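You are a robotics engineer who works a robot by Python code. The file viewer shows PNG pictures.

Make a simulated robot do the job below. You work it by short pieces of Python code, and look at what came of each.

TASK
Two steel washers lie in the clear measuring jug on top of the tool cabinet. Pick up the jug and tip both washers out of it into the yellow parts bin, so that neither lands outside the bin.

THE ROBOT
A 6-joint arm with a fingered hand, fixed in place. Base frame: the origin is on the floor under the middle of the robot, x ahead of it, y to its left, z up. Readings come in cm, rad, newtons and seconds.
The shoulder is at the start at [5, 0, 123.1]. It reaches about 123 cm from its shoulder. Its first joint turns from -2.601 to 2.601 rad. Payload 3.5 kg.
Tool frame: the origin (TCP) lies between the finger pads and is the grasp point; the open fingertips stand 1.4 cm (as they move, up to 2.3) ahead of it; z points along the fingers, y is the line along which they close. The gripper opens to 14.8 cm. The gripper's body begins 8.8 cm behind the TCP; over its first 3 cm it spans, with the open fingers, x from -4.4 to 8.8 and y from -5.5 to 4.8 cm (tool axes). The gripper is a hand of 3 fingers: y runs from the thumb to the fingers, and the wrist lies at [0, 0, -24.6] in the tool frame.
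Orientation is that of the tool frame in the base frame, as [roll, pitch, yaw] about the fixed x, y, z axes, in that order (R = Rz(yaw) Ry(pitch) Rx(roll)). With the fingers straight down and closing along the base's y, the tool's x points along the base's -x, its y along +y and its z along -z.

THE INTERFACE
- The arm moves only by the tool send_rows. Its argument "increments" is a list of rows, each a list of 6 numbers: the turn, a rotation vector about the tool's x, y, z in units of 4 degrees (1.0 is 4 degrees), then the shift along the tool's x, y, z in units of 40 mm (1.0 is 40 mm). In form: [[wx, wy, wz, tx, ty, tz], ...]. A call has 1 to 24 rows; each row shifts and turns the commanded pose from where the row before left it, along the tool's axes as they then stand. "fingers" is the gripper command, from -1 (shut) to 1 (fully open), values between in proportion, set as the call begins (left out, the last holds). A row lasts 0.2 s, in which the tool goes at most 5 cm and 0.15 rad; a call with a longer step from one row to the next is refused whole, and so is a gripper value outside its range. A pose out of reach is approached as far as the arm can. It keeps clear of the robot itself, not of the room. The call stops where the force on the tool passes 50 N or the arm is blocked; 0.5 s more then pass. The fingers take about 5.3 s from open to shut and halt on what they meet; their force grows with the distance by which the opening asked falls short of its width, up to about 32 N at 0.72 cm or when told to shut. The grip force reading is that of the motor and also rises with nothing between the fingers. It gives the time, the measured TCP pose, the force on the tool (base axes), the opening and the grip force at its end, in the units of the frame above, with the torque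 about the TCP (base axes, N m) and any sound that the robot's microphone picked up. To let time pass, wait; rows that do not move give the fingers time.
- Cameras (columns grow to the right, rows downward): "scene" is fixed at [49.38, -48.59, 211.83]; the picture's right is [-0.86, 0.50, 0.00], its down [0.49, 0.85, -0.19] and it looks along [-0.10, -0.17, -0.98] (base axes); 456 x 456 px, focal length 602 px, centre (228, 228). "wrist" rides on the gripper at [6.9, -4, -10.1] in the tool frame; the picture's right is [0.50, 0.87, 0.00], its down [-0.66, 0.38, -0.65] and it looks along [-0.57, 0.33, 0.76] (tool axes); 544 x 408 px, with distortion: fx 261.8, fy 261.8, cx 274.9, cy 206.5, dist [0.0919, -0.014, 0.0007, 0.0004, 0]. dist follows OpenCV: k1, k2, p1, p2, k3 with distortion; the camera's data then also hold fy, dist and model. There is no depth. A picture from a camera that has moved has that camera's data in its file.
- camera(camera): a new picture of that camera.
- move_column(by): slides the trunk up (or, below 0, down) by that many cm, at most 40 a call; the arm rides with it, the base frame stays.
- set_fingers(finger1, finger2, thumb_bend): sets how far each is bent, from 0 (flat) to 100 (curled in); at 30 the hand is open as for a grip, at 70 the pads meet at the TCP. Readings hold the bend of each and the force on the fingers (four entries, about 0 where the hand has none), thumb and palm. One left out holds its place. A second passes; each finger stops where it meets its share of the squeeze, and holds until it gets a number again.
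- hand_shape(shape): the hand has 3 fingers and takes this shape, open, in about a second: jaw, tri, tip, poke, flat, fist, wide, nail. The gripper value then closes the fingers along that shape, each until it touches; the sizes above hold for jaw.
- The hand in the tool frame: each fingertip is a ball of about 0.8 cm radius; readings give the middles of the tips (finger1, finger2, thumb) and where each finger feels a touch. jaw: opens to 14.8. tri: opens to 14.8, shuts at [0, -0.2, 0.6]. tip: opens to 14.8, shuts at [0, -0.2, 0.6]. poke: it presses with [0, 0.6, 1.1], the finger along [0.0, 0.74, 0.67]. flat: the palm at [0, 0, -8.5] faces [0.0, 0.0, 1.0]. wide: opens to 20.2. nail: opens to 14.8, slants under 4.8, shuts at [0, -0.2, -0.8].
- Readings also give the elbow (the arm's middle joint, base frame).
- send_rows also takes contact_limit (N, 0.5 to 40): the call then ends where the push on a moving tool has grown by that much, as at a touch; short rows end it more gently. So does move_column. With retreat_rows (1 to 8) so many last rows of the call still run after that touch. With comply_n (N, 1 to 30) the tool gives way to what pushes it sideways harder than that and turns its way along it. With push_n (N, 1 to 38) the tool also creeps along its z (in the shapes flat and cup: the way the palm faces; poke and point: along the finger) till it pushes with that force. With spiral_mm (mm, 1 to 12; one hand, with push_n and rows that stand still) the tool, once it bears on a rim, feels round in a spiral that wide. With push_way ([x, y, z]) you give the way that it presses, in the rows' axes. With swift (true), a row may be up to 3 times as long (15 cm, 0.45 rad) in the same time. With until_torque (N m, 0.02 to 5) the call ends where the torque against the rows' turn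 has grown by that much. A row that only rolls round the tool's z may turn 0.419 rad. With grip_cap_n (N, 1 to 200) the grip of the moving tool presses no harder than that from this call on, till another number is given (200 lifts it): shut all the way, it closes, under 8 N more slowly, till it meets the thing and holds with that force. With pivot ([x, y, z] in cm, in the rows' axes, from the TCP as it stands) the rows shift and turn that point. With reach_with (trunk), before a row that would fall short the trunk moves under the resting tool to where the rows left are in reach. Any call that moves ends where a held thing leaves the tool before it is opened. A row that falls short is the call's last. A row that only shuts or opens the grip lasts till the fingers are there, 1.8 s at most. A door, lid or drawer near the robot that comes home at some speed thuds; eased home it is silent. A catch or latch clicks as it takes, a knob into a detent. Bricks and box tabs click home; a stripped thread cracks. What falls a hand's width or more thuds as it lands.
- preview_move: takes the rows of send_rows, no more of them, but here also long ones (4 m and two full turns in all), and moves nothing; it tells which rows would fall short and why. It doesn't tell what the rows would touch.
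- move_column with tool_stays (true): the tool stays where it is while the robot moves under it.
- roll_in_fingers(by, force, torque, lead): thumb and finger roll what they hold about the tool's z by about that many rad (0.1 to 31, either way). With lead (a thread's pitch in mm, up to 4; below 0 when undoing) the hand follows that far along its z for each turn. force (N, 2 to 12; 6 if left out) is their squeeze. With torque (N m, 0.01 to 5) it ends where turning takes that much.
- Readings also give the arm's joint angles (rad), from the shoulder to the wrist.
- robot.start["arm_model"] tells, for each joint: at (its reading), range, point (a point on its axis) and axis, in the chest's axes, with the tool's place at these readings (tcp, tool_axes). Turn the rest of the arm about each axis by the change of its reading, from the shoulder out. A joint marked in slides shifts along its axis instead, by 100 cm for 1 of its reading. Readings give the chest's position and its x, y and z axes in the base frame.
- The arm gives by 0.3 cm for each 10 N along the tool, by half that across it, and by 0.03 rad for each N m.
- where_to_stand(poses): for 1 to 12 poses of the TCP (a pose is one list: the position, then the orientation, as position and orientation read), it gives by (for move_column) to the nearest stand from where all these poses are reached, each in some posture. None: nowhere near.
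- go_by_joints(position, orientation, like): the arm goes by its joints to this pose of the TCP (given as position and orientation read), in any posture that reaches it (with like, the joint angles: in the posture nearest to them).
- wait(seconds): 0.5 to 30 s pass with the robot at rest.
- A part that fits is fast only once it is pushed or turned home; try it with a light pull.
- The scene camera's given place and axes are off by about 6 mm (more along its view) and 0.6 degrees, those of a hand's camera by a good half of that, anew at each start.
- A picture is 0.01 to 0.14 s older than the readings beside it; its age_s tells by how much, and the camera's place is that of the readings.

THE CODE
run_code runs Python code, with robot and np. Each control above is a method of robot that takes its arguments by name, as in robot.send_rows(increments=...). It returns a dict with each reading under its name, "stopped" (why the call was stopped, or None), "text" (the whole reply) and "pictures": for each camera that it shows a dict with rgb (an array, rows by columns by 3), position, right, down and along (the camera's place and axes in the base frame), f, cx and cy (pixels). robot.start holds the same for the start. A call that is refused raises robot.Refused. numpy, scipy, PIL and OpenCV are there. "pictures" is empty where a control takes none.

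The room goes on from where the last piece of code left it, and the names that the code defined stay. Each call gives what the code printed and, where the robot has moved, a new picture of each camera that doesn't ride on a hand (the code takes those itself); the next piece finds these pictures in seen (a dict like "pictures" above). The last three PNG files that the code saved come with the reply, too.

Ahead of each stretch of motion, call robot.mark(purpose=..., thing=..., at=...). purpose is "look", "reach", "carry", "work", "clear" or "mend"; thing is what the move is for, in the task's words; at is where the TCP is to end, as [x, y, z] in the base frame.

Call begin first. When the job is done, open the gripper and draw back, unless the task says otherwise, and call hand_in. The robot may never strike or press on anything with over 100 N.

Request:
begin()

```text
The code runs in /workdir/runs/start0.
clock: 0.0
position: [82.68, -30.06, 98.52]
orientation: [-3.141, 0.001, 3.142]
contact_force: [0.2, -0.3, -0.1]
torque: [0.0, 0.02, -0.01]
finger_gap: 14.77
gripper_force: 0.1
shape: jaw
bend: [30.0, 30.0, 30.0]
finger forces: [0.1, 0.1, 0.0, 0.0, 0.0, 0.0]
fingertips: [[7.09, 4.09, 0.62], [-7.11, 4.17, 0.59], [0.1, -8.26, 0.59]]
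joint angles: [0.368, 0.0, 0.169, 0.225, 0.0, -1.571, -1.939]
elbow: [73.12, -26.39, 123.03]
trunk travel left (down, up): [-74.6, 22.4]
chest position: [0.01, 0.12, 123.07]
chest axes: [[1.0, 0.0, 0.0], [0.0, 1.0, 0.0], [0.0, 0.0, 1.0]]
at 0 s; pictures: scene
```

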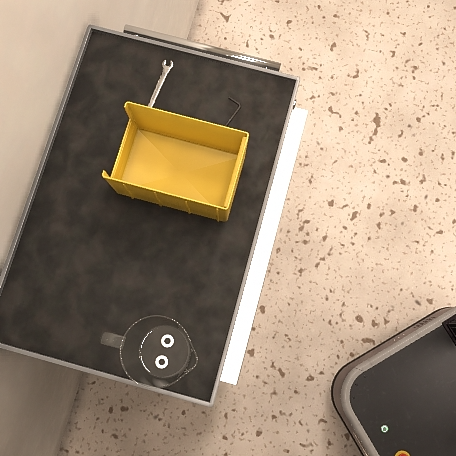

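```python
import json
print({k:v for k,v in robot.start.items() if k not in('pictures',)})
from PIL import Image
s=robot.camera(camera='scene'); w=robot.camera(camera='wrist')
S=s['pictures']['scene']; W=w['pictures']['wrist']
for P in (S,W): print({k:v for k,v in P.items() if k!='rgb'})
Image.fromarray(S['rgb']).resize((1368,1368),Image.BICUBIC).save('s.png')
Image.fromarray(W['rgb']).resize((1088,816),Image.BICUBIC).save('w.png')
```

```text
{'stopped': None, 'text': 'clock: 0.0\nposition: [82.68, -30.06, 98.52]\norientation: [-3.141, 0.001, 3.142]\ncontact_force: [0.2, -0.3, -0.1]\ntorque: [0.0, 0.02, -0.01]\nfinger_gap: 14.77\ngripper_force: 0.1\nshape: jaw\nbend: [30.0, 30.0, 30.0]\nfinger forces: [0.1, 0.1, 0.0, 0.0, 0.0, 0.0]\nfingertips: [[7.09, 4.09, 0.62], [-7.11, 4.17, 0.59], [0.1, -8.26, 0.59]]\njoint angles: [0.368, 0.0, 0.169, 0.225, 0.0, -1.571, -1.939]\nelbow: [73.12, -26.39, 123.03]\ntrunk travel left (down, up): [-74.6, 22.4]\nchest position: [0.01, 0.12, 123.07]\nchest axes: [[1.0, 0.0, 0.0], [0.0, 1.0, 0.0], [0.0, 0.0, 1.0]]', 'clock': 0.0, 'position': [82.68, -30.06, 98.52], 'orientation': [-3.141, 0.001, 3.142], 'contact_force': [0.2, -0.3, -0.1], 'torque': [0.0, 0.02, -0.01], 'finger_gap': 14.77, 'gripper_force': 0.1, 'shape': 'jaw', 'bend': [30.0, 30.0, 30.0], 'finger forces': [0.1, 0.1, 0.0, 0.0, 0.0, 0.0], 'fingertips': [[7.09, 4.09, 0.62], [-7.11, 4.17, 0.59], [0.1, -8.26, 0.59]], 'joint angles': [0.368, 0.0, 0.169, 0.225, 0.0, -1.571, -1.939], 'elbow': [73.12, -26.39, 123.03], 'trunk travel left (down, up)': [-74.6, 22.4], 'chest position': [0.01, 0.12, 123.07], 'chest axes': [[1.0, 0.0, 0.0], [0.0, 1.0, 0.0], [0.0, 0.0, 1.0]], 'arm_model': {'at': [0.36861, 0.0, 0.16912, 0.22445, -0.00017, -1.5708, -1.93941], 'range': [[-2.56563, 2.56563], [0.0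, 0.0], [0.0, 0.27925], [0.0, 0.27925], [-2.86234, 2.86234], [-2.00713, 2.00713], [-3.00197, 3.00197]], 'point': [[5.0, 0.0, -10.99], [5.0, 0.0, 0.01], [50.63, -17.63, 0.01], [73.44, -26.44, 0.01], [73.44, -26.44, 0.01], [82.77, -30.04, 0.01], [82.77, -30.04, -6.49]], 'axis': [[0.0, 0.0, -1.0], [0.0, 0.0, 0.0], [0.9328, -0.3604, 0.0], [0.9328, -0.3604, 0.0], [0.9328, -0.3604, 0.0], [-0.3604, -0.9328, 0.0001], [-0.0001, -0.0001, -1.0]], 'slides': [False, False, True, True, False, False, False], 'tcp': [82.77, -30.04, -24.56], 'tool_axes': [[-1.0, 0.0, 0.0001], [0.0, 1.0, -0.0001], [-0.0001, -0.0001, -1.0]]}}
{'position': array([ 49.38, -48.59, 211.83]), 'right': array([-0.8649,  0.5019,  0.    ]), 'down': array([ 0.4923,  0.8484, -0.1943]), 'along': array([-0.0975, -0.1681, -0.9809]), 'f': 601.9, 'cx': 228.0, 'cy': 228.0, 'age_s': 0.112}
{'position': array([ 75.84, -33.99, 108.48]), 'right': array([-5.004e-01,  8.657e-01,  7.000e-04]), 'down': array([0.6548, 0.3779, 0.6545]), 'along': array([ 0.5664,  0.3279, -0.7561]), 'f': 261.8, 'cx': 274.9, 'cy': 206.5, 'fy': 261.8, 'dist': array([ 0.0919, -0.014 ,  0.0007,  0.0004,  0.    ]), 'model': 'radial', 'age_s': 0.102}
at 0 s; pictures: s.png, w.png
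```

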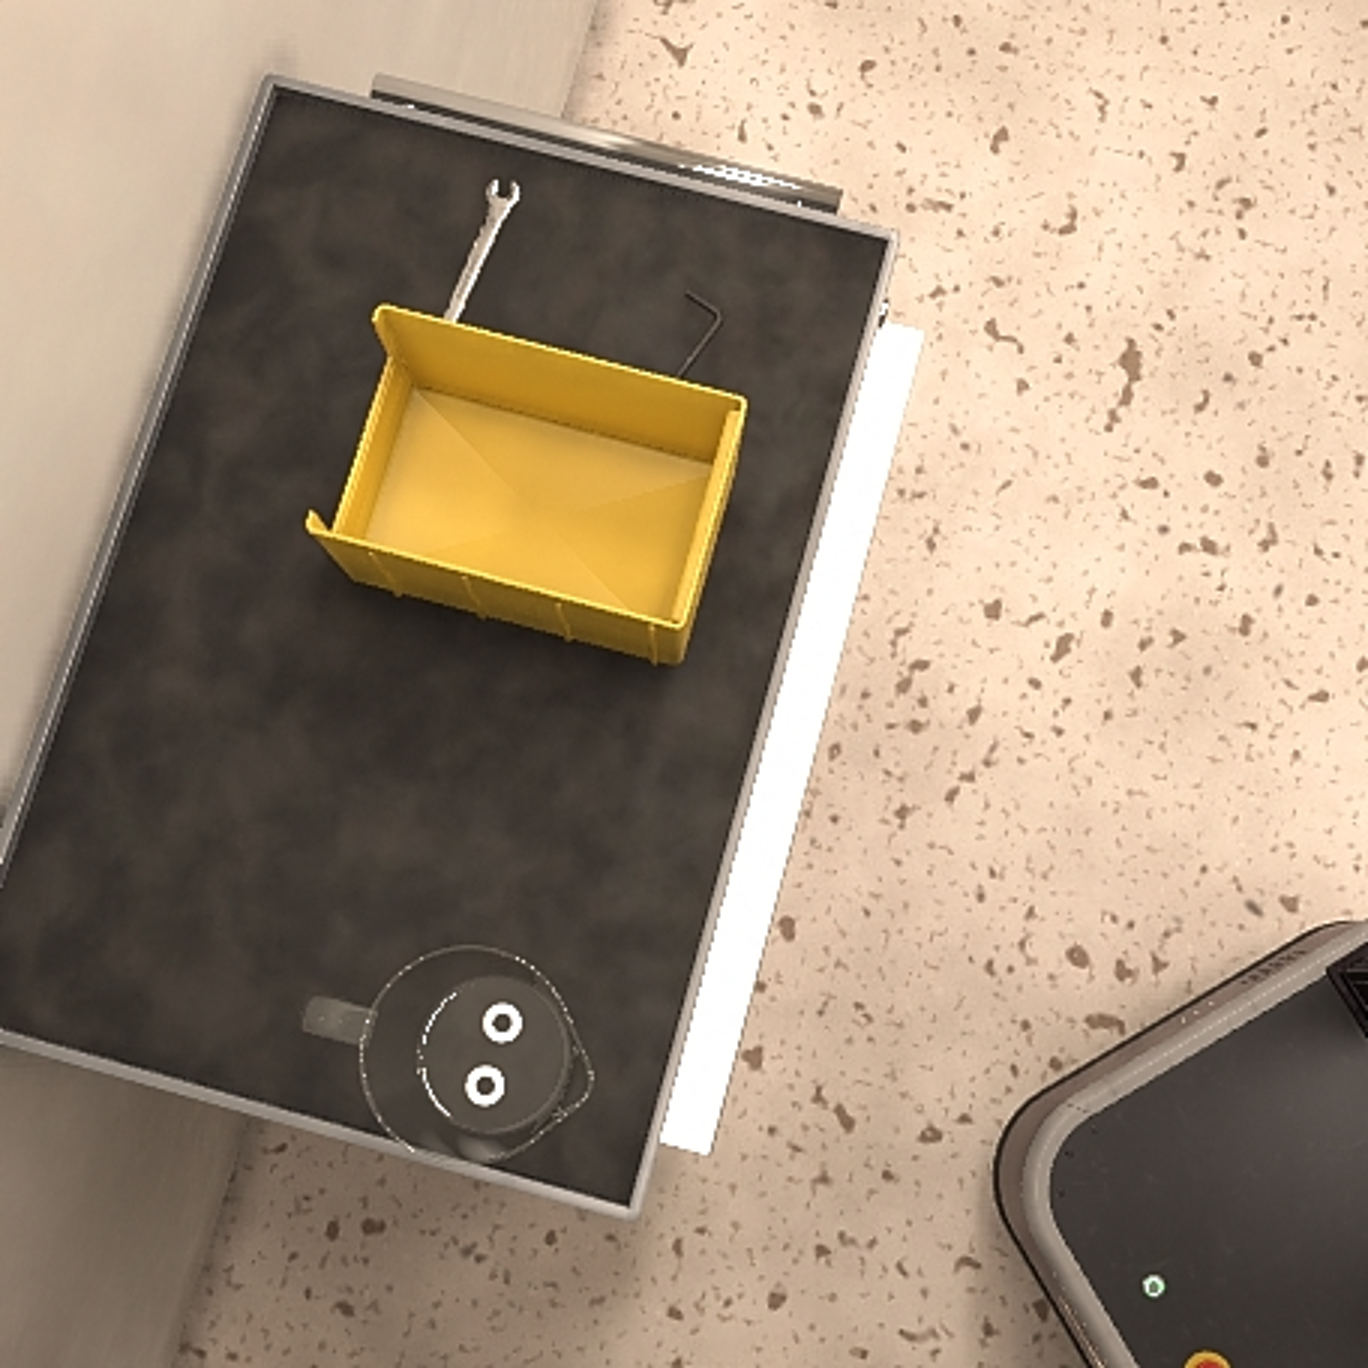

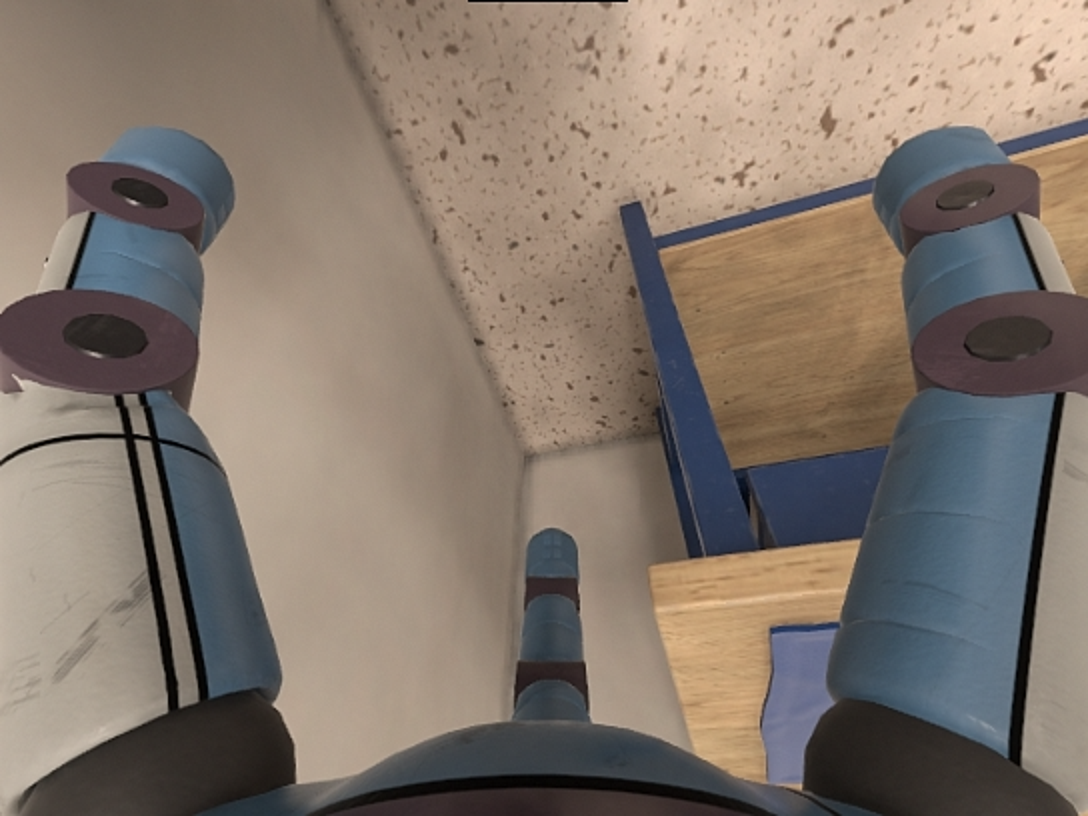

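```python
import cv2
from scipy.spatial.transform import Rotation as Rot
def ray(P,u,v):
    if 'dist' in P:
        K=np.array([[P['f'],0,P['cx']],[0,P.get('fy',P['f']),P['cy']],[0,0,1]])
        x,y=cv2.undistortPoints(np.array([[[u,v]]],float),K,np.array(P['dist']))[0,0]
    else: x,y=(u-P['cx'])/P['f'],(v-P['cy'])/P['f']
    d=x*np.array(P['right'])+y*np.array(P['down'])+np.array(P['along']); return d/np.linalg.norm(d)
def atz(P,u,v,z):
    d=ray(P,u,v); p=np.array(P['position']); return p+d*(z-p[2])/d[2]
def proj(P,X):
    X=np.atleast_2d(X)-np.array(P['position'])
    z=X@np.array(P['along']); x=X@np.array(P['right'])/z; y=X@np.array(P['down'])/z
    if 'dist' in P:
        k1,k2,p1,p2,k3=P['dist']; r2=x*x+y*y; k=1+k1*r2+k2*r2**2+k3*r2**3
        x,y=x*k+2*p1*x*y+p2*(r2+2*x*x), y*k+p1*(r2+2*y*y)+2*p2*x*y
    return np.c_[P['cx']+P['f']*x,P['cy']+P.get('fy',P['f'])*y]
def crop(img,x0,y0,x1,y1,k,name,gain=1.0,off=0):
    a=np.clip((img[y0:y1,x0:x1].astype(float)-off)*gain,0,255).astype(np.uint8)
    Image.fromarray(a).resize(((x1-x0)*k,(y1-y0)*k),Image.BICUBIC).save(name)
ims=[robot.camera(camera='scene')['pictures']['scene']['rgb'].astype(float) for i in range(8)]
Sav=np.mean(ims,0); print(np.std(ims,0).mean())
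S0=S;W0=W
crop(Sav,90,300,210,410,9,'j.png',2.5,30)
crop(Sav,90,85,260,235,6,'b.png')
np.set_printoptions(precision=2,suppress=True)
for z in (80,90,100):
    print(z)
    c=[atz(S,u/3,v/3,z) for u,v in [(268,75),(899,232),(636,1220),(0,1045)]]
    print(c,np.linalg.norm(c[0]-c[1]),np.linalg.norm(c[2]-c[1]))
    print('jug',atz(S,494/3,1055/3,z),'bin',[atz(S,u/3,v/3,z) for u,v in [(415,387),(710,460),(682,663),(355,582)]])
print('wall',atz(S,600/3,0,0),atz(S,565/3,115/3,0),atz(S,245/3,1130/3,0),atz(S,185/3,1360/3,0), atz(W,330/2,5,0),atz(W,526/2,455/2,0))
```

```text
0.6920989105966762
80
[array([  40.12, -130.66,   80.  ]), array([  3.6 , -93.94,  80.  ]), array([ 58.47, -39.65,  80.  ]), array([ 91.85, -72.97,  80.  ])] 51.78747192267666 77.18467365257831
jug [ 61.6  -54.61  80.  ] bin [array([  42.49, -101.72,   80.  ]), array([ 25.82, -85.26,  80.  ]), array([ 35.6 , -72.64,  80.  ]), array([ 53.77, -90.38,  80.  ])]
90
[array([  40.82, -124.44,   90.  ]), array([  7.08, -90.5 ,  90.  ]), array([ 57.78, -40.33,  90.  ]), array([ 88.63, -71.12,  90.  ])] 47.8591193532557 71.32980953571735
jug [ 60.68 -54.15  90.  ] bin [array([ 43.01, -97.69,  90.  ]), array([ 27.6 , -82.48,  90.  ]), array([ 36.65, -70.81,  90.  ]), array([ 53.43, -87.21,  90.  ])]
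100
[array([  41.53, -118.21,  100.  ]), array([ 10.55, -87.06, 100.  ]), array([ 57.09, -41.01, 100.  ]), array([ 85.41, -69.27, 100.  ])] 43.93076678383471 65.47494541885635
jug [ 59.75 -53.69 100.  ] bin [array([ 43.53, -93.66, 100.  ]), array([ 29.39, -79.69, 100.  ]), array([ 37.69, -68.99, 100.  ]), array([ 53.1 , -84.04, 100.  ])]
wall [  -7.53 -168.32    0.  ] [   4.32 -156.5     0.  ] [ 97.63 -65.18   0.  ] [114.88 -46.42   0.  ] [101.14 -59.69   0.  ] [174.75  15.17   0.  ]
at 0 s; pictures: j.png, b.png
```

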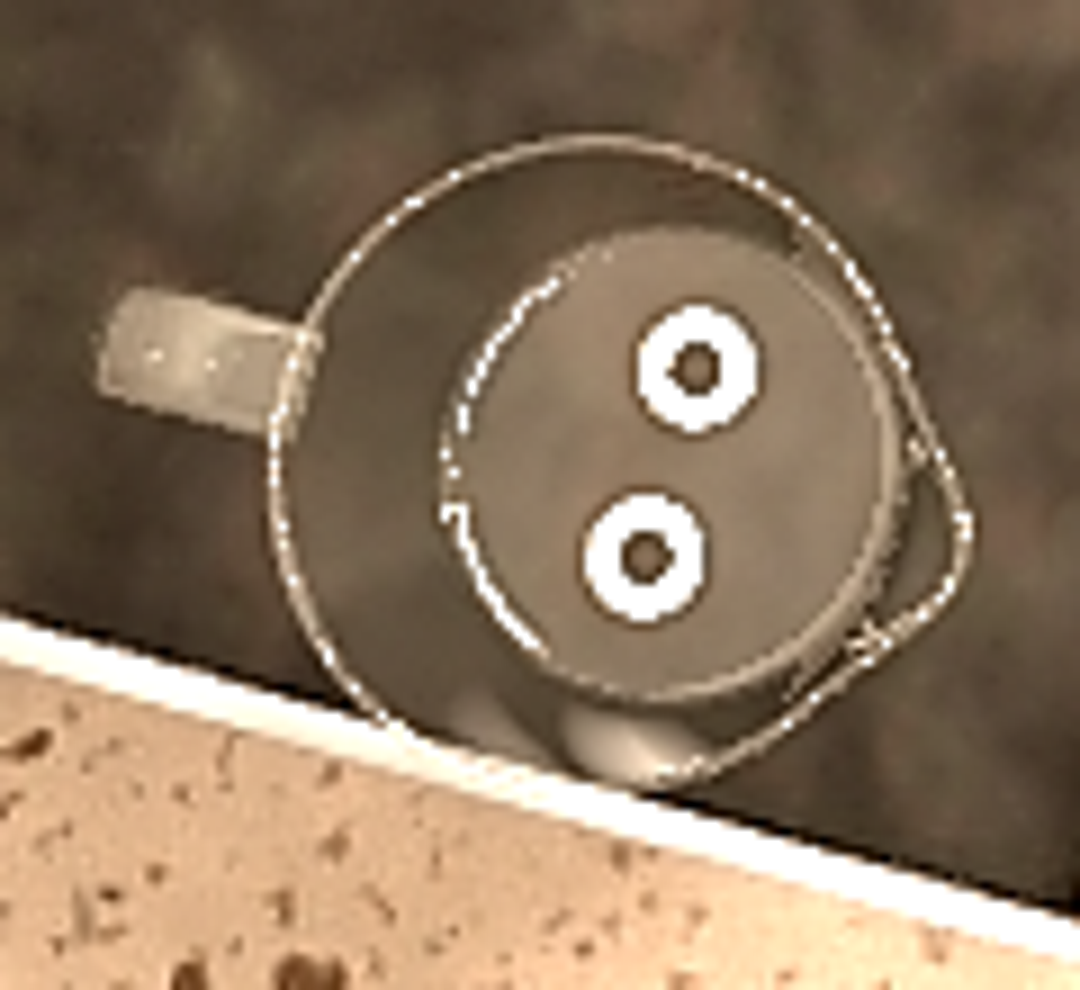

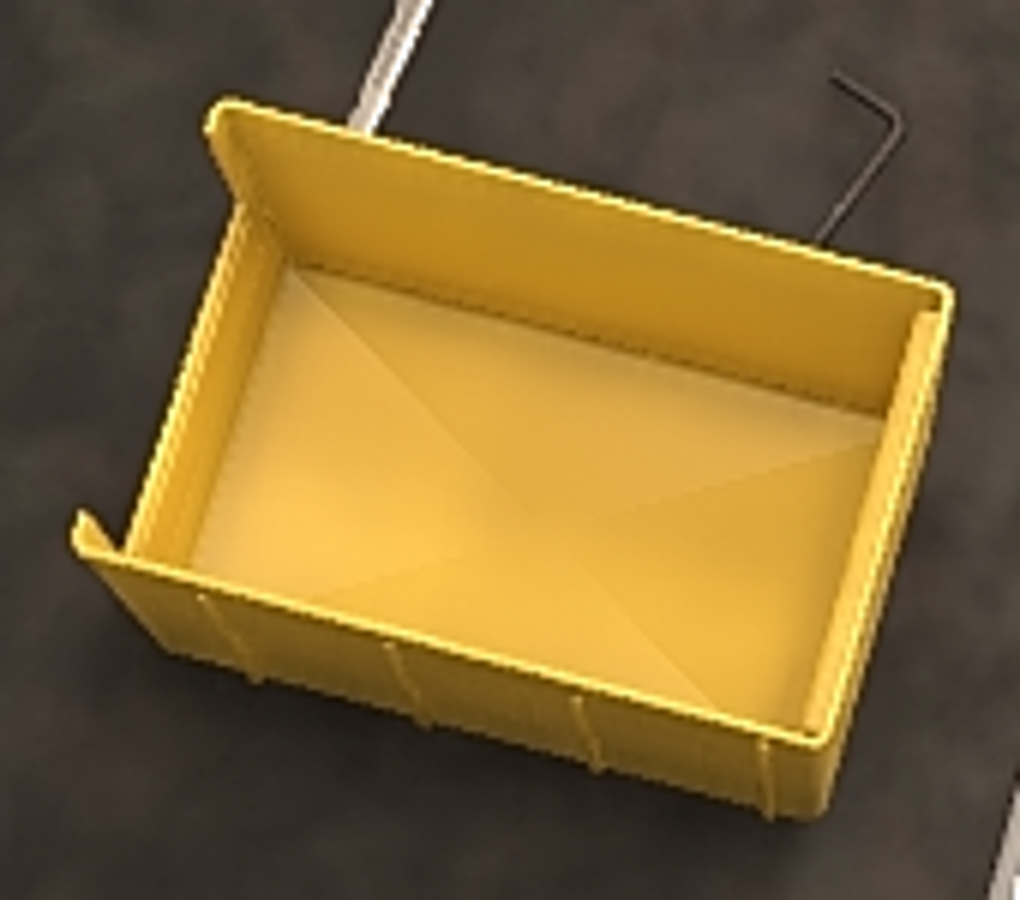

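```python
def pose(r): return np.array(r['position'],float), Rot.from_euler('xyz',r['orientation']).as_matrix()
p0,R0=pose(robot.start)
cam_t=R0.T@(W['position']-p0); print(cam_t)
for name,(u,v),x in [('j3',(140,192),0.85),('j2',(105,335),1.0),('j1',(160,800),1.1),('tip',(175,170),0),('prox_in',(279,690),0),('prox_in2',(222,465),0),('mid_in',(203,290),0),('tip_in',(234,190),0)]:
    d=R0.T@ray(W,u/2,v/2); print(name,cam_t+d*(x-cam_t[0])/d[0])
AM=robot.start['arm_model']
def fk(q,zc):
    p=np.array(AM['tcp'],float); R=np.array(AM['tool_axes'],float).T
    for i in range(6,-1,-1):
        ax=np.array(AM['axis'][i]); dq=q[i]-AM['at'][i]
        if np.linalg.norm(ax)<.5: continue
        if AM['slides'][i]: p=p+ax*100*dq
        else:
            Q=Rot.from_rotvec(ax*dq).as_matrix(); c=np.array(AM['point'][i]); p=c+Q@(p-c); R=Q@R
    return p+[0,0,zc],R
from scipy.optimize import least_squares
def ik(p,R,x0):
    def f(x):
        P,Q=fk([x[0],0,x[1]/2,x[1]/2,x[2],x[3],x[4]],x[5]*100)
        return np.r_[(P-p)/25,Rot.from_matrix(Q@R.T).as_rotvec()]
    return least_squares(f,x0).x
x0=np.array([.368,.394,0,-1.571,-1.939,1.23]); print(ik(p0,R0,x0))
A=np.array([1,-1,0])/2**.5; B=np.array([1,1,0])/2**.5; Z=np.array([0,0,1.])
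def Rz(d): return Rot.from_euler('z',d,degrees=True).as_matrix()
Rg=Rz(-166)@R0
x=x0.copy(); x[4]=.5
x=ik(80.2*A+4.3*B+113*Z,Rg,x);print(x)
for t,a,b,z in [(0,80,4,120),(30,82,-8,126),(60,84,-22,127),(80,85,-29,126),(100,85,-29,124),(115,85,-29,124),(130,85,-29,125)]:
    R=Rot.from_rotvec(-B*np.radians(t)).as_matrix()@Rg
    x=ik(a*A+b*B+z*Z,R,x);print(t,R[:,2],x)
```

```text
[ 6.83 -3.93 -9.96]
j3 [ 0.85 -8.05 -0.92]
j2 [ 1.   -6.75 -4.3 ]
j1 [ 1.1  -3.99 -8.67]
tip [ 0.   -8.66  1.63]
prox_in [ 0.   -3.4  -7.43]
prox_in2 [-0.   -5.11 -4.87]
mid_in [ 0.   -6.81 -1.56]
tip_in [ 0.   -7.75  1.96]
[ 0.37  0.39 -0.   -1.57 -1.94  1.23]
[ 0.78  0.33 -0.   -1.57  0.55  1.38]
0 [-0.  0. -1.] [ 0.78  0.32 -0.   -1.57  0.55  1.45]
30 [ 0.35 -0.35 -0.87] [ 0.96  0.23  0.1  -1.06  0.34  1.47]
60 [ 0.61 -0.61 -0.5 ] [ 1.19  0.2   0.6  -0.65 -0.17  1.39]
80 [ 0.7  -0.7  -0.17] [ 1.3   0.22  1.23 -0.54 -0.73  1.3 ]
100 [ 0.7  -0.7   0.17] [ 1.3   0.22  1.91 -0.54 -1.33  1.2 ]
115 [ 0.64 -0.64  0.42] [ 1.29  0.24  2.34 -0.65 -1.69  1.14]
130 [ 0.54 -0.54  0.64] [ 1.26  0.27  2.64 -0.82 -1.92  1.09]
at 0 s; pictures: none, as the robot has not moved
```

```python
from scipy.spatial.transform import Slerp
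def rows_from(p,R,poses):
    rows=[]
    for P,Q in poses:
        w=np.degrees(Rot.from_matrix(R.T@Q).as_rotvec())/4; t=R.T@(P-p)/4
        rows.append([float(v) for v in np.r_[w,t]]); p,R=P,Q
    return rows
def abz(p): p=np.array(p); return np.array([p@A,p@B,p@Z]).T
def xyz(a,b,z): return a*A+b*B+z*Z
def sm(s): return s*s*(3-2*s)
def trap(s,k=0.2):
    v=1/(1-k)
    return v*s*s/(2*k) if s<k else (1-v*(1-s)**2/(2*k) if s>1-k else v*(s-k/2))
Rd=np.diag([-1.,1,-1]); Rg=Rz(-166)@Rd
a0=abz(p0); print(a0)
N=20
poses=[]
for i in range(1,N+1):
    s=trap(i/N)
    poses.append((xyz(a0[0]+(80.2-a0[0])*s,a0[1]+(23-a0[1])*s**1.5,a0[2]+(120.3-a0[2])*s),Rz(-166*s)@Rd))
rows=rows_from(p0,R0,poses)
print(robot.preview_move(increments=rows)['text'])
```

```text
[79.72 37.21 98.52]
would fall short: row 2, 3, 4, 5, 6, 7, 8, 9, 10, 11, 12, 13, 14, 15, 16, 17, 18, 19, 20 (row 2: the arm can't take that pose from this posture; short by 0.7 cm and 0.07 rad; no clear posture reaches the last pose from here; with reach_with the robot looks for a place from which the rows are in reach)
fingertips at the last pose, as now bent (base frame): [[81.0, -42.7, 119.7], [67.2, -46.2, 119.7], [71.1, -32.5, 119.7]]
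at 0 s; pictures: scene
```

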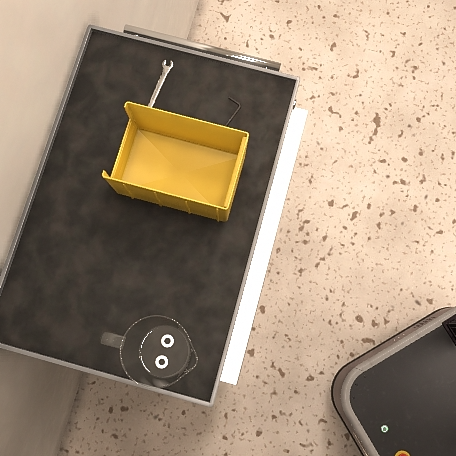

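```python
for dz in (.2,.5,1,3,-1,-3):
    print(dz,robot.preview_move(increments=[[0,0,0,0,0,-dz/4]])['text'].split('\n')[0])
poses=[]
for i in range(1,N+1):
    s=trap(i/N)
    poses.append((xyz(a0[0]+(80.2-a0[0])*s,a0[1]+(23-a0[1])*s**1.5,a0[2]),Rz(-166*s)@Rd))
print(robot.preview_move(increments=rows_from(p0,R0,poses))['text'])
wr=p0+[0,0,24.57]
poses=[]
for i in range(1,N+1):
    R=Rot.from_rotvec(-B*np.radians(130*i/N)).as_matrix()@Rz(-166*i/N)@Rd
    poses.append((wr+24.57*R[:,2],R))
print(robot.preview_move(increments=rows_from(p0,R0,poses))['text'])
print(robot.where_to_stand(poses=[list(xyz(80.2,4.3,113))+list(Rot.from_matrix(Rg).as_euler('xyz'))])['text'])
```

```text
0.2 every row is in reach
0.5 would fall short: row 1 (row 1: the arm can't take that pose from this posture; short by 0.5 cm and 0.0 rad; no clear posture reaches the last pose from here; with reach_with the robot looks for a place from which the rows are in reach)
1 would fall short: row 1 (row 1: the arm can't take that pose from this posture; short by 1.0 cm and 0.0 rad; no clear posture reaches the last pose from here; with reach_with the robot looks for a place from which the rows are in reach)
3 would fall short: row 1 (row 1: the arm can't take that pose from this posture; short by 3.1 cm and 0.0 rad; no clear posture reaches the last pose from here; with reach_with the robot looks for a place from which the rows are in reach)
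-1 would fall short: row 1 (row 1: the arm can't take that pose from this posture; short by 1.0 cm and 0.0 rad; no clear posture reaches the last pose from here; with reach_with the robot looks for a place from which the rows are in reach)
-3 would fall short: row 1 (row 1: the arm can't take that pose from this posture; short by 2.9 cm and 0.0 rad; no clear posture reaches the last pose from here; with reach_with the robot looks for a place from which the rows are in reach)
every row is in reach
fingertips at the last pose, as now bent (base frame): [[81.0, -42.7, 97.9], [67.2, -46.1, 97.9], [71.1, -32.5, 97.9]]
would fall short: row 20 (row 20: joint 6 at its end (1 is at the shoulder); short by 0.8 cm and 0.052 rad; another posture of the arm reaches the last pose; with reach_with the robot looks for a place from which the rows are in reach)
fingertips at the last pose, as now bent (base frame): [[96.0, -37.6, 144.8], [90.7, -49.5, 139.2], [102.6, -43.9, 133.9]]
by: None
at 0 s; pictures: scene
```

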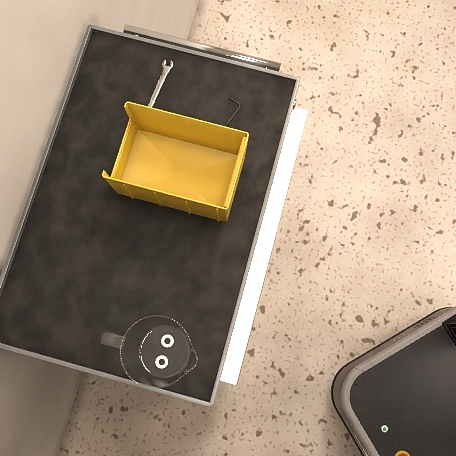

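```python
L=24.57
def az(d): return np.array([np.cos(np.radians(d)),np.sin(np.radians(d)),0])
def tiltR(beta,d):  # wrist leans toward azimuth d
    return Rot.from_rotvec(np.cross(Z,az(d))*np.radians(beta)).as_matrix()
def show(r):
    print(r['text']); p,R=pose(r); print('abz',abz(p),'wrist',abz(p-L*R[:,2]))
def wpic(name,k=2):
    P=robot.camera(camera='wrist')['pictures']['wrist']
    Image.fromarray(P['rgb']).resize((544*k,408*k),Image.BICUBIC).save(name); return P
robot.mark(purpose='reach',thing='measuring jug',at=[60.0,-53.7,113.0])
r=robot.move_column(by=21); show(r)
p,R=pose(r); w0=p-L*R[:,2]
R1=tiltR(18,-18)@Rz(-168)@Rd
w1=xyz(80.2,22,0)-L*R1[:,2]; w1[2]=w0[2]
N=24; poses=[]
for i in range(1,N+1):
    s=trap(i/N,.12); Q=tiltR(18*s,-18)@Rz(-168*s)@Rd
    poses.append((w0+(w1-w0)*s+L*Q[:,2],Q))
rows=rows_from(p,R,poses)
t=robot.preview_move(increments=rows)['text']; print(t)
if t.startswith('every'):
    r=robot.send_rows(increments=rows); show(r); W1=wpic('w1.png'); r1=r; print(poses[-1][0])
```

```text
clock: 2.8
position: [82.67, -30.0, 119.44]
orientation: [-3.141, 0.001, 3.142]
contact_force: [-0.1, -0.2, 0.2]
torque: [0.0, -0.01, -0.01]
finger_gap: 14.77
gripper_force: 0.1
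shape: jaw
bend: [30.0, 30.0, 30.0]
finger forces: [0.0, 0.0, 0.0, 0.1, 0.0, 0.0]
fingertips: [[7.09, 4.09, 0.62], [-7.11, 4.17, 0.59], [0.1, -8.26, 0.59]]
joint angles: [0.368, 0.0, 0.169, 0.225, 0.0, -1.571, -1.939]
elbow: [73.44, -26.5, 144.04]
trunk travel left (down, up): [-95.6, 1.4]
chest position: [-0.02, -0.03, 144.02]
chest axes: [[1.0, 0.0, 0.0], [0.0, 1.0, 0.0], [0.0, 0.0, 1.0]]
abz [ 79.67  37.24 119.44] wrist [ 79.64  37.24 144.01]
every row is in reach
fingertips at the last pose, as now bent (base frame): [[79.6, -43.5, 117.6], [66.3, -46.7, 121.4], [70.7, -33.2, 121.4]]
clock: 8.0
position: [72.47, -41.24, 120.78]
orientation: [-2.978, 0.27, 0.232]
contact_force: [-0.6, 0.0, 0.6]
torque: [0.0, 0.0, 0.02]
finger_gap: 14.77
gripper_force: 0.0
shape: jaw
bend: [30.0, 30.0, 30.0]
finger forces: [0.1, 0.0, 0.0, 0.0, 0.1, 0.1]
fingertips: [[7.09, 4.09, 0.62], [-7.11, 4.17, 0.59], [0.1, -8.26, 0.59]]
joint angles: [0.529, 0.0, 0.187, 0.236, -0.068, -1.876, 0.82]
elbow: [71.31, -38.56, 143.87]
joints allow a turn about the tool's z of: [2.094, -3.84]
trunk travel left (down, up): [-95.6, 1.4]
chest position: [-0.02, -0.03, 144.03]
chest axes: [[1.0, 0.0, 0.0], [0.0, 1.0, 0.0], [0.0, 0.0, 1.0]]
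abz [ 80.41  22.08 120.78] wrist [ 87.21  25.48 144.14]
[ 72.27 -41.15 120.64]
at 8 s; pictures: scene, w1.png
```

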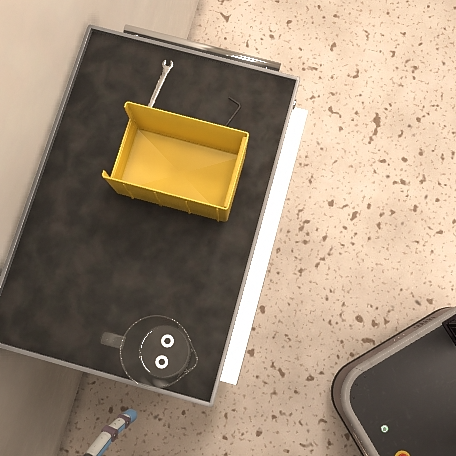

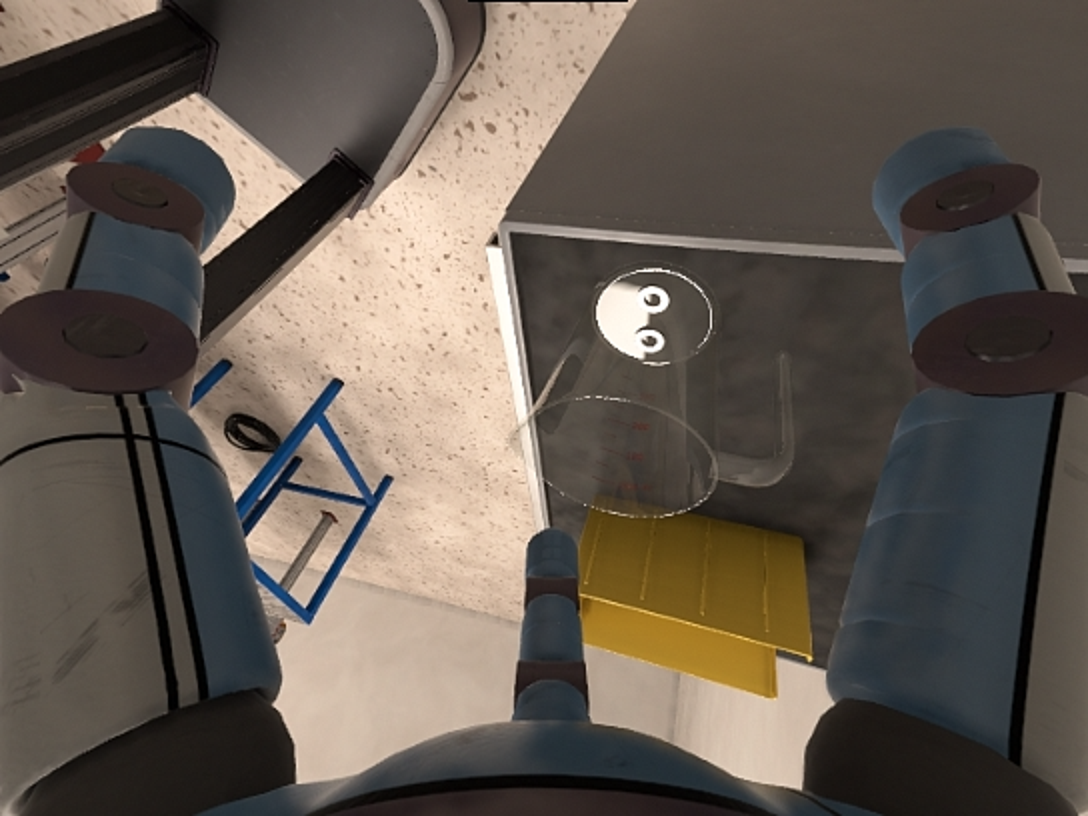

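```python
def avg(cam,n=6):
    Ps=[robot.camera(camera=cam)['pictures'][cam] for i in range(n)]
    P=dict(Ps[-1]); P['rgb']=np.mean([q['rgb'].astype(float) for q in Ps],0); return P
W1=avg('wrist'); S1=avg('scene')
print({k:v for k,v in W1.items() if k!='rgb'})
crop(W1['rgb'],235,100,425,280,6,'a.png',2.2,20)
crop(W1['rgb'],275,235,425,360,7,'b.png',1.5,0)
crop(S1['rgb'],70,386,230,456,7,'c.png',1,0)
def tri(obs):
    M=np.zeros((3,3));b=np.zeros(3);rs=[]
    for P,u,v in obs:
        d=ray(P,u,v);Q=np.eye(3)-np.outer(d,d);M+=Q;b+=Q@P['position'];rs.append((Q,P['position']))
    X=np.linalg.solve(M,b); return X,[round(float(np.linalg.norm(Q@(X-c))),2) for Q,c in rs]
for n,s,w in [('w1',(90+645/9,300+557/9),(653/2,299/2)),('w2',(90+697/9,300+368/9),(649/2,341/2)),('corner',(636/3,1220/3),(501/2,222/2))]:
    X,e=tri([(S0,*s),(W1,*w)]);print(n,abz(X),e)
p,R=pose(r1); print(proj(S1,p+R@np.array(r1['fingertips'][1])), proj(W1,[p+R@np.array(f) for f in r1['fingertips']])*2)
```

```text
{'position': array([ 81.03, -36.8 , 129.07]), 'right': array([ 0.63, -0.73, -0.27]), 'down': array([-0.35, -0.58,  0.74]), 'along': array([-0.69, -0.37, -0.62]), 'f': 261.8, 'cx': 274.9, 'cy': 206.5, 'fy': 261.8, 'dist': array([ 0.09, -0.01,  0.  ,  0.  ,  0.  ]), 'model': 'radial', 'age_s': 0.115}
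w1 [80.49  6.41 95.92] [0.16, 0.16]
w2 [80.5   2.39 96.07] [0.15, 0.15]
corner [69.22 11.84 96.24] [0.18, 0.18]
[[132.03 418.62]] [[925.51 201.25]
 [553.73 564.28]
 [178.18 196.04]]
at 8 s; pictures: a.png, b.png, c.png
```

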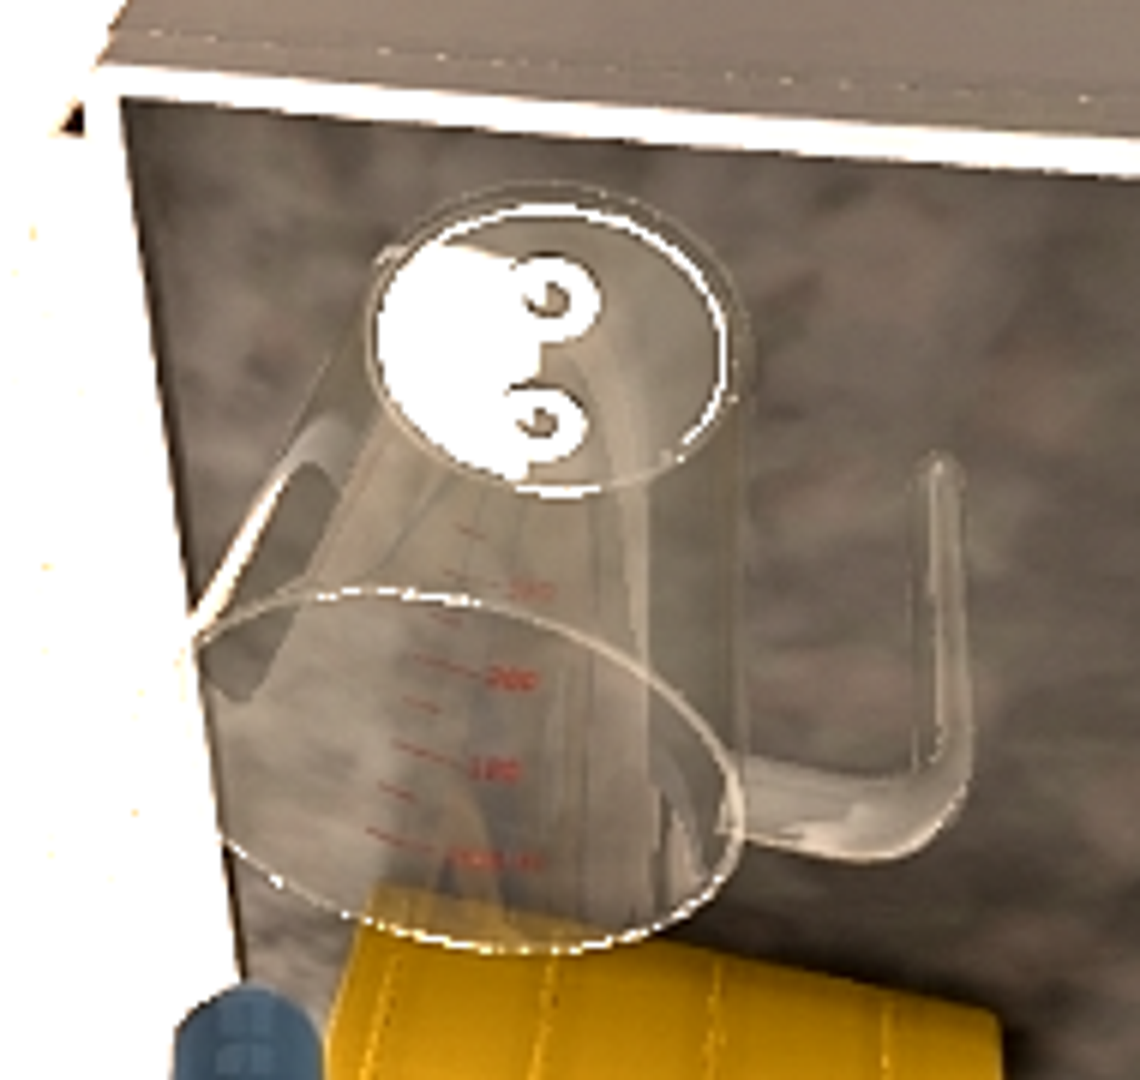

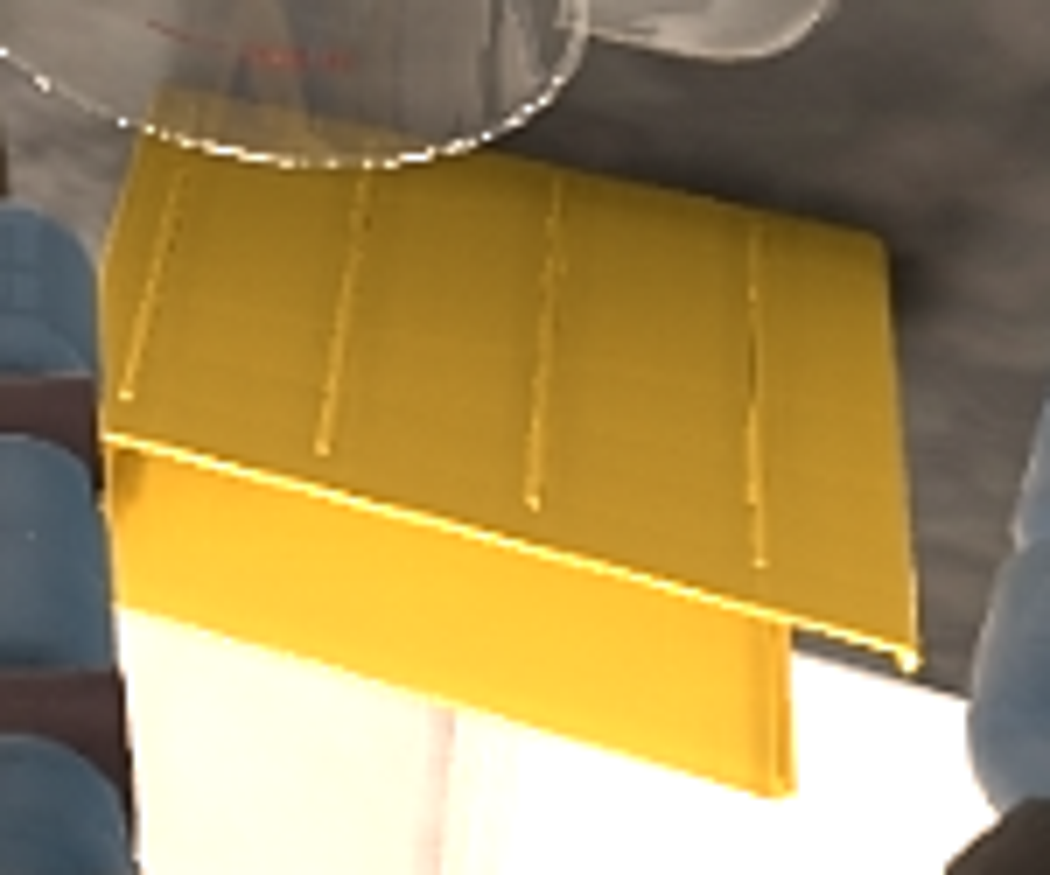

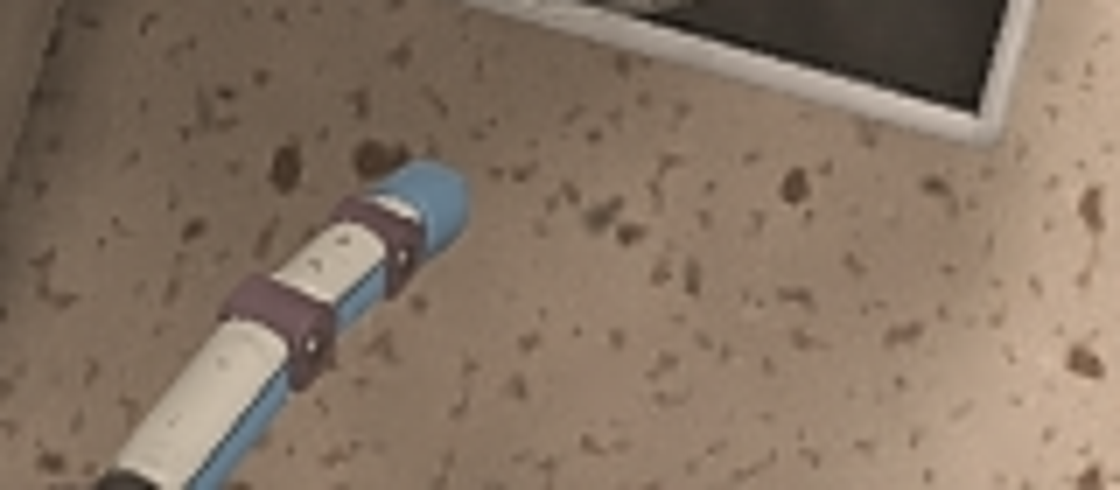

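```python
Sc=dict(S0); Sc['cx']=228-1.0; Sc['cy']=228-2.6
js=lambda u,v:(90+u/9,300+v/9); jw=lambda u,v:(235+u/6,100+v/6)
bs=lambda u,v:(90+u/6,85+v/6); bw=lambda u,v:(275+u/7,235+v/7)
rimS=[js(*q) for q in [(600,141),(455,177),(355,257),(302,345),(274,470),(288,580),(355,688),(690,772),(755,183),(850,268)]]
rimW=[jw(*q) for q in [(380,591),(460,598),(560,627),(650,678),(720,757),(742,820),(690,912),(560,951),(440,942),(350,914)]]
th=np.radians(np.arange(0,360,.25))
def circ(x): return xyz(x[0],x[1],x[2])+x[3]*np.c_[np.cos(th),np.sin(th),0*th]
def fitc(obs,x0):
    def f(x):
        o=[]
        for P,pts in obs:
            c=proj(P,circ(x)); o+=[np.min(np.linalg.norm(c-q,axis=1)) for q in pts]
        return o
    s=least_squares(f,x0,diff_step=1e-4); return s.x,np.abs(s.fun).mean()
for SS in (S0,Sc):
    print('rim',fitc([(SS,rimS),(W1,rimW)],[80.3,4.4,109,6]))
    for n,s,w in [('w1',js(645,557),jw(548,298)),('w2',js(697,368),jw(537,421)),('spout',js(968,545),(509/2,446/2)),
      ('bin near front top',bs(78,548),bw(915,655)),('bin far front top',bs(218,103),bw(785,797)),('bin near back top',bs(822,742),bw(103,435)),('bin near front bot',bs(168,652),bw(882,235)),('bin near back bot',bs(822,820),bw(158,90))]:
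        X,e=tri([(SS,*s),(W1,*w)]);print(n,abz(X),e)
```

```text
rim (array([ 80.49,   4.31, 110.02,   5.89]), np.float64(0.6047676758591627))
w1 [80.48  6.41 95.96] [0.16, 0.16]
w2 [80.5   2.39 96.  ] [0.16, 0.16]
spout [ 73.38   4.02 109.99] [0.22, 0.22]
bin near front top [ 98.52 -22.64 108.21] [0.02, 0.02]
bin far front top [ 98.58 -37.26 108.05] [0.03, 0.03]
bin near back top [ 76.13 -22.76 107.9 ] [0.5, 0.5]
bin near front bot [ 98.18 -22.75  95.85] [0.09, 0.09]
bin near back bot [ 75.7  -22.81  95.95] [0.01, 0.01]
rim (array([ 80.34,   4.66, 110.24,   5.87]), np.float64(0.24321864110098193))
w1 [80.32  6.75 96.35] [0.03, 0.03]
w2 [80.34  2.76 96.36] [0.04, 0.04]
spout [ 73.28   4.3  110.13] [0.03, 0.03]
bin near front top [ 98.27 -22.18 108.37] [0.1, 0.1]
bin far front top [ 98.35 -36.77 108.18] [0.09, 0.09]
bin near back top [ 76.   -22.35 108.03] [0.68, 0.68]
bin near front bot [ 97.89 -22.22  96.16] [0.23, 0.23]
bin near back bot [ 75.56 -22.35  96.19] [0.21, 0.21]
at 8 s; pictures: none, as the robot has not moved
```

```python
h1=abz(atz(Sc,*js(113,338),108.5)); h2=abz(atz(Sc,*js(287,382),109.5)); print(h1,h2,np.degrees(np.arctan2(h1[1]-4.66,h1[0]-80.34)))
hd=-45+np.degrees(np.arctan2(h1[1]-4.3,h1[0]-73.3)); print('handle az',hd)
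f1=hd+26
Rg=tiltR(18,f1)@Rz(f1-150)@Rd
pg=xyz(80.25,4.75,108.4)
robot.mark(purpose='reach',thing='measuring jug',at=[float(v) for v in pg])
p,R=pose(r1); w0=p-L*R[:,2]; w1=pg-L*Rg[:,2]; w1[2]=w0[2]
# rows go on from the commanded pose
pc,Rc=poses[-1]; wc=pc-L*Rc[:,2]; w1[2]=wc[2]
sl=Slerp([0,1],Rot.from_matrix([Rc,Rg])); N=10; poses2=[]
for i in range(1,N+1):
    s=trap(i/N,.3); Q=sl(s).as_matrix(); poses2.append((wc+(w1-wc)*s+L*Q[:,2],Q))
rows=rows_from(pc,Rc,poses2)
t=robot.preview_move(increments=rows)['text']; print(t)
print('expect',[poses2[-1][0]+Rg@np.array(f) for f in r1['fingertips']])
if t.startswith('every'):
    r=robot.send_rows(increments=rows); show(r); r2=r; print(abz(poses2[-1][0]))
    W2=avg('wrist')
    im=cv2.resize(W2['rgb'].astype(np.uint8),None,fx=2,fy=2,interpolation=cv2.INTER_CUBIC)
    for q in proj(W2,circ([80.34,4.66,110.24,5.87]))[::40]: cv2.circle(im,(int(q[0]*2),int(q[1]*2)),2,(255,0,0),-1)
    Image.fromarray(im).save('a.png')
    crop(W2['rgb'],170,20,440,260,4,'b.png',2,20)
```

```text
[ 89.88   4.82 108.5 ] [ 86.33   4.71 109.5 ] 0.9397283776876768
handle az -43.2157849246027
every row is in reach
fingertips at the last pose, as now bent (base frame): [[67.5, -55.7, 117.6], [54.2, -59.0, 121.4], [58.4, -45.4, 121.4]]
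expect [array([ 67.36, -55.63, 117.52]), array([ 54.11, -59.03, 121.34]), array([ 58.39, -45.31, 121.33])]
clock: 10.3
position: [60.34, -53.36, 120.66]
orientation: [-2.978, 0.266, 0.243]
contact_force: [0.6, -0.4, -0.2]
torque: [-0.01, 0.01, -0.01]
finger_gap: 14.77
gripper_force: 0.0
shape: jaw
bend: [30.0, 30.0, 30.0]
finger forces: [0.0, 0.0, 0.1, 0.0, 0.0, 0.0]
fingertips: [[7.09, 4.09, 0.62], [-7.11, 4.17, 0.59], [0.1, -8.26, 0.59]]
joint angles: [0.73, 0.0, 0.175, 0.222, -0.129, -1.855, 0.602]
elbow: [59.86, -48.81, 143.95]
joints allow a turn about the tool's z of: [2.269, -3.491]
trunk travel left (down, up): [-95.6, 1.4]
chest position: [0.09, -0.05, 144.06]
chest axes: [[1.0, 0.0, 0.0], [0.0, 1.0, 0.0], [0.0, 0.0, 1.0]]
abz [ 80.4    4.94 120.66] wrist [ 87.11   8.33 144.05]
[ 80.25   4.75 120.64]
at 10 s; pictures: scene, a.png, b.png
```

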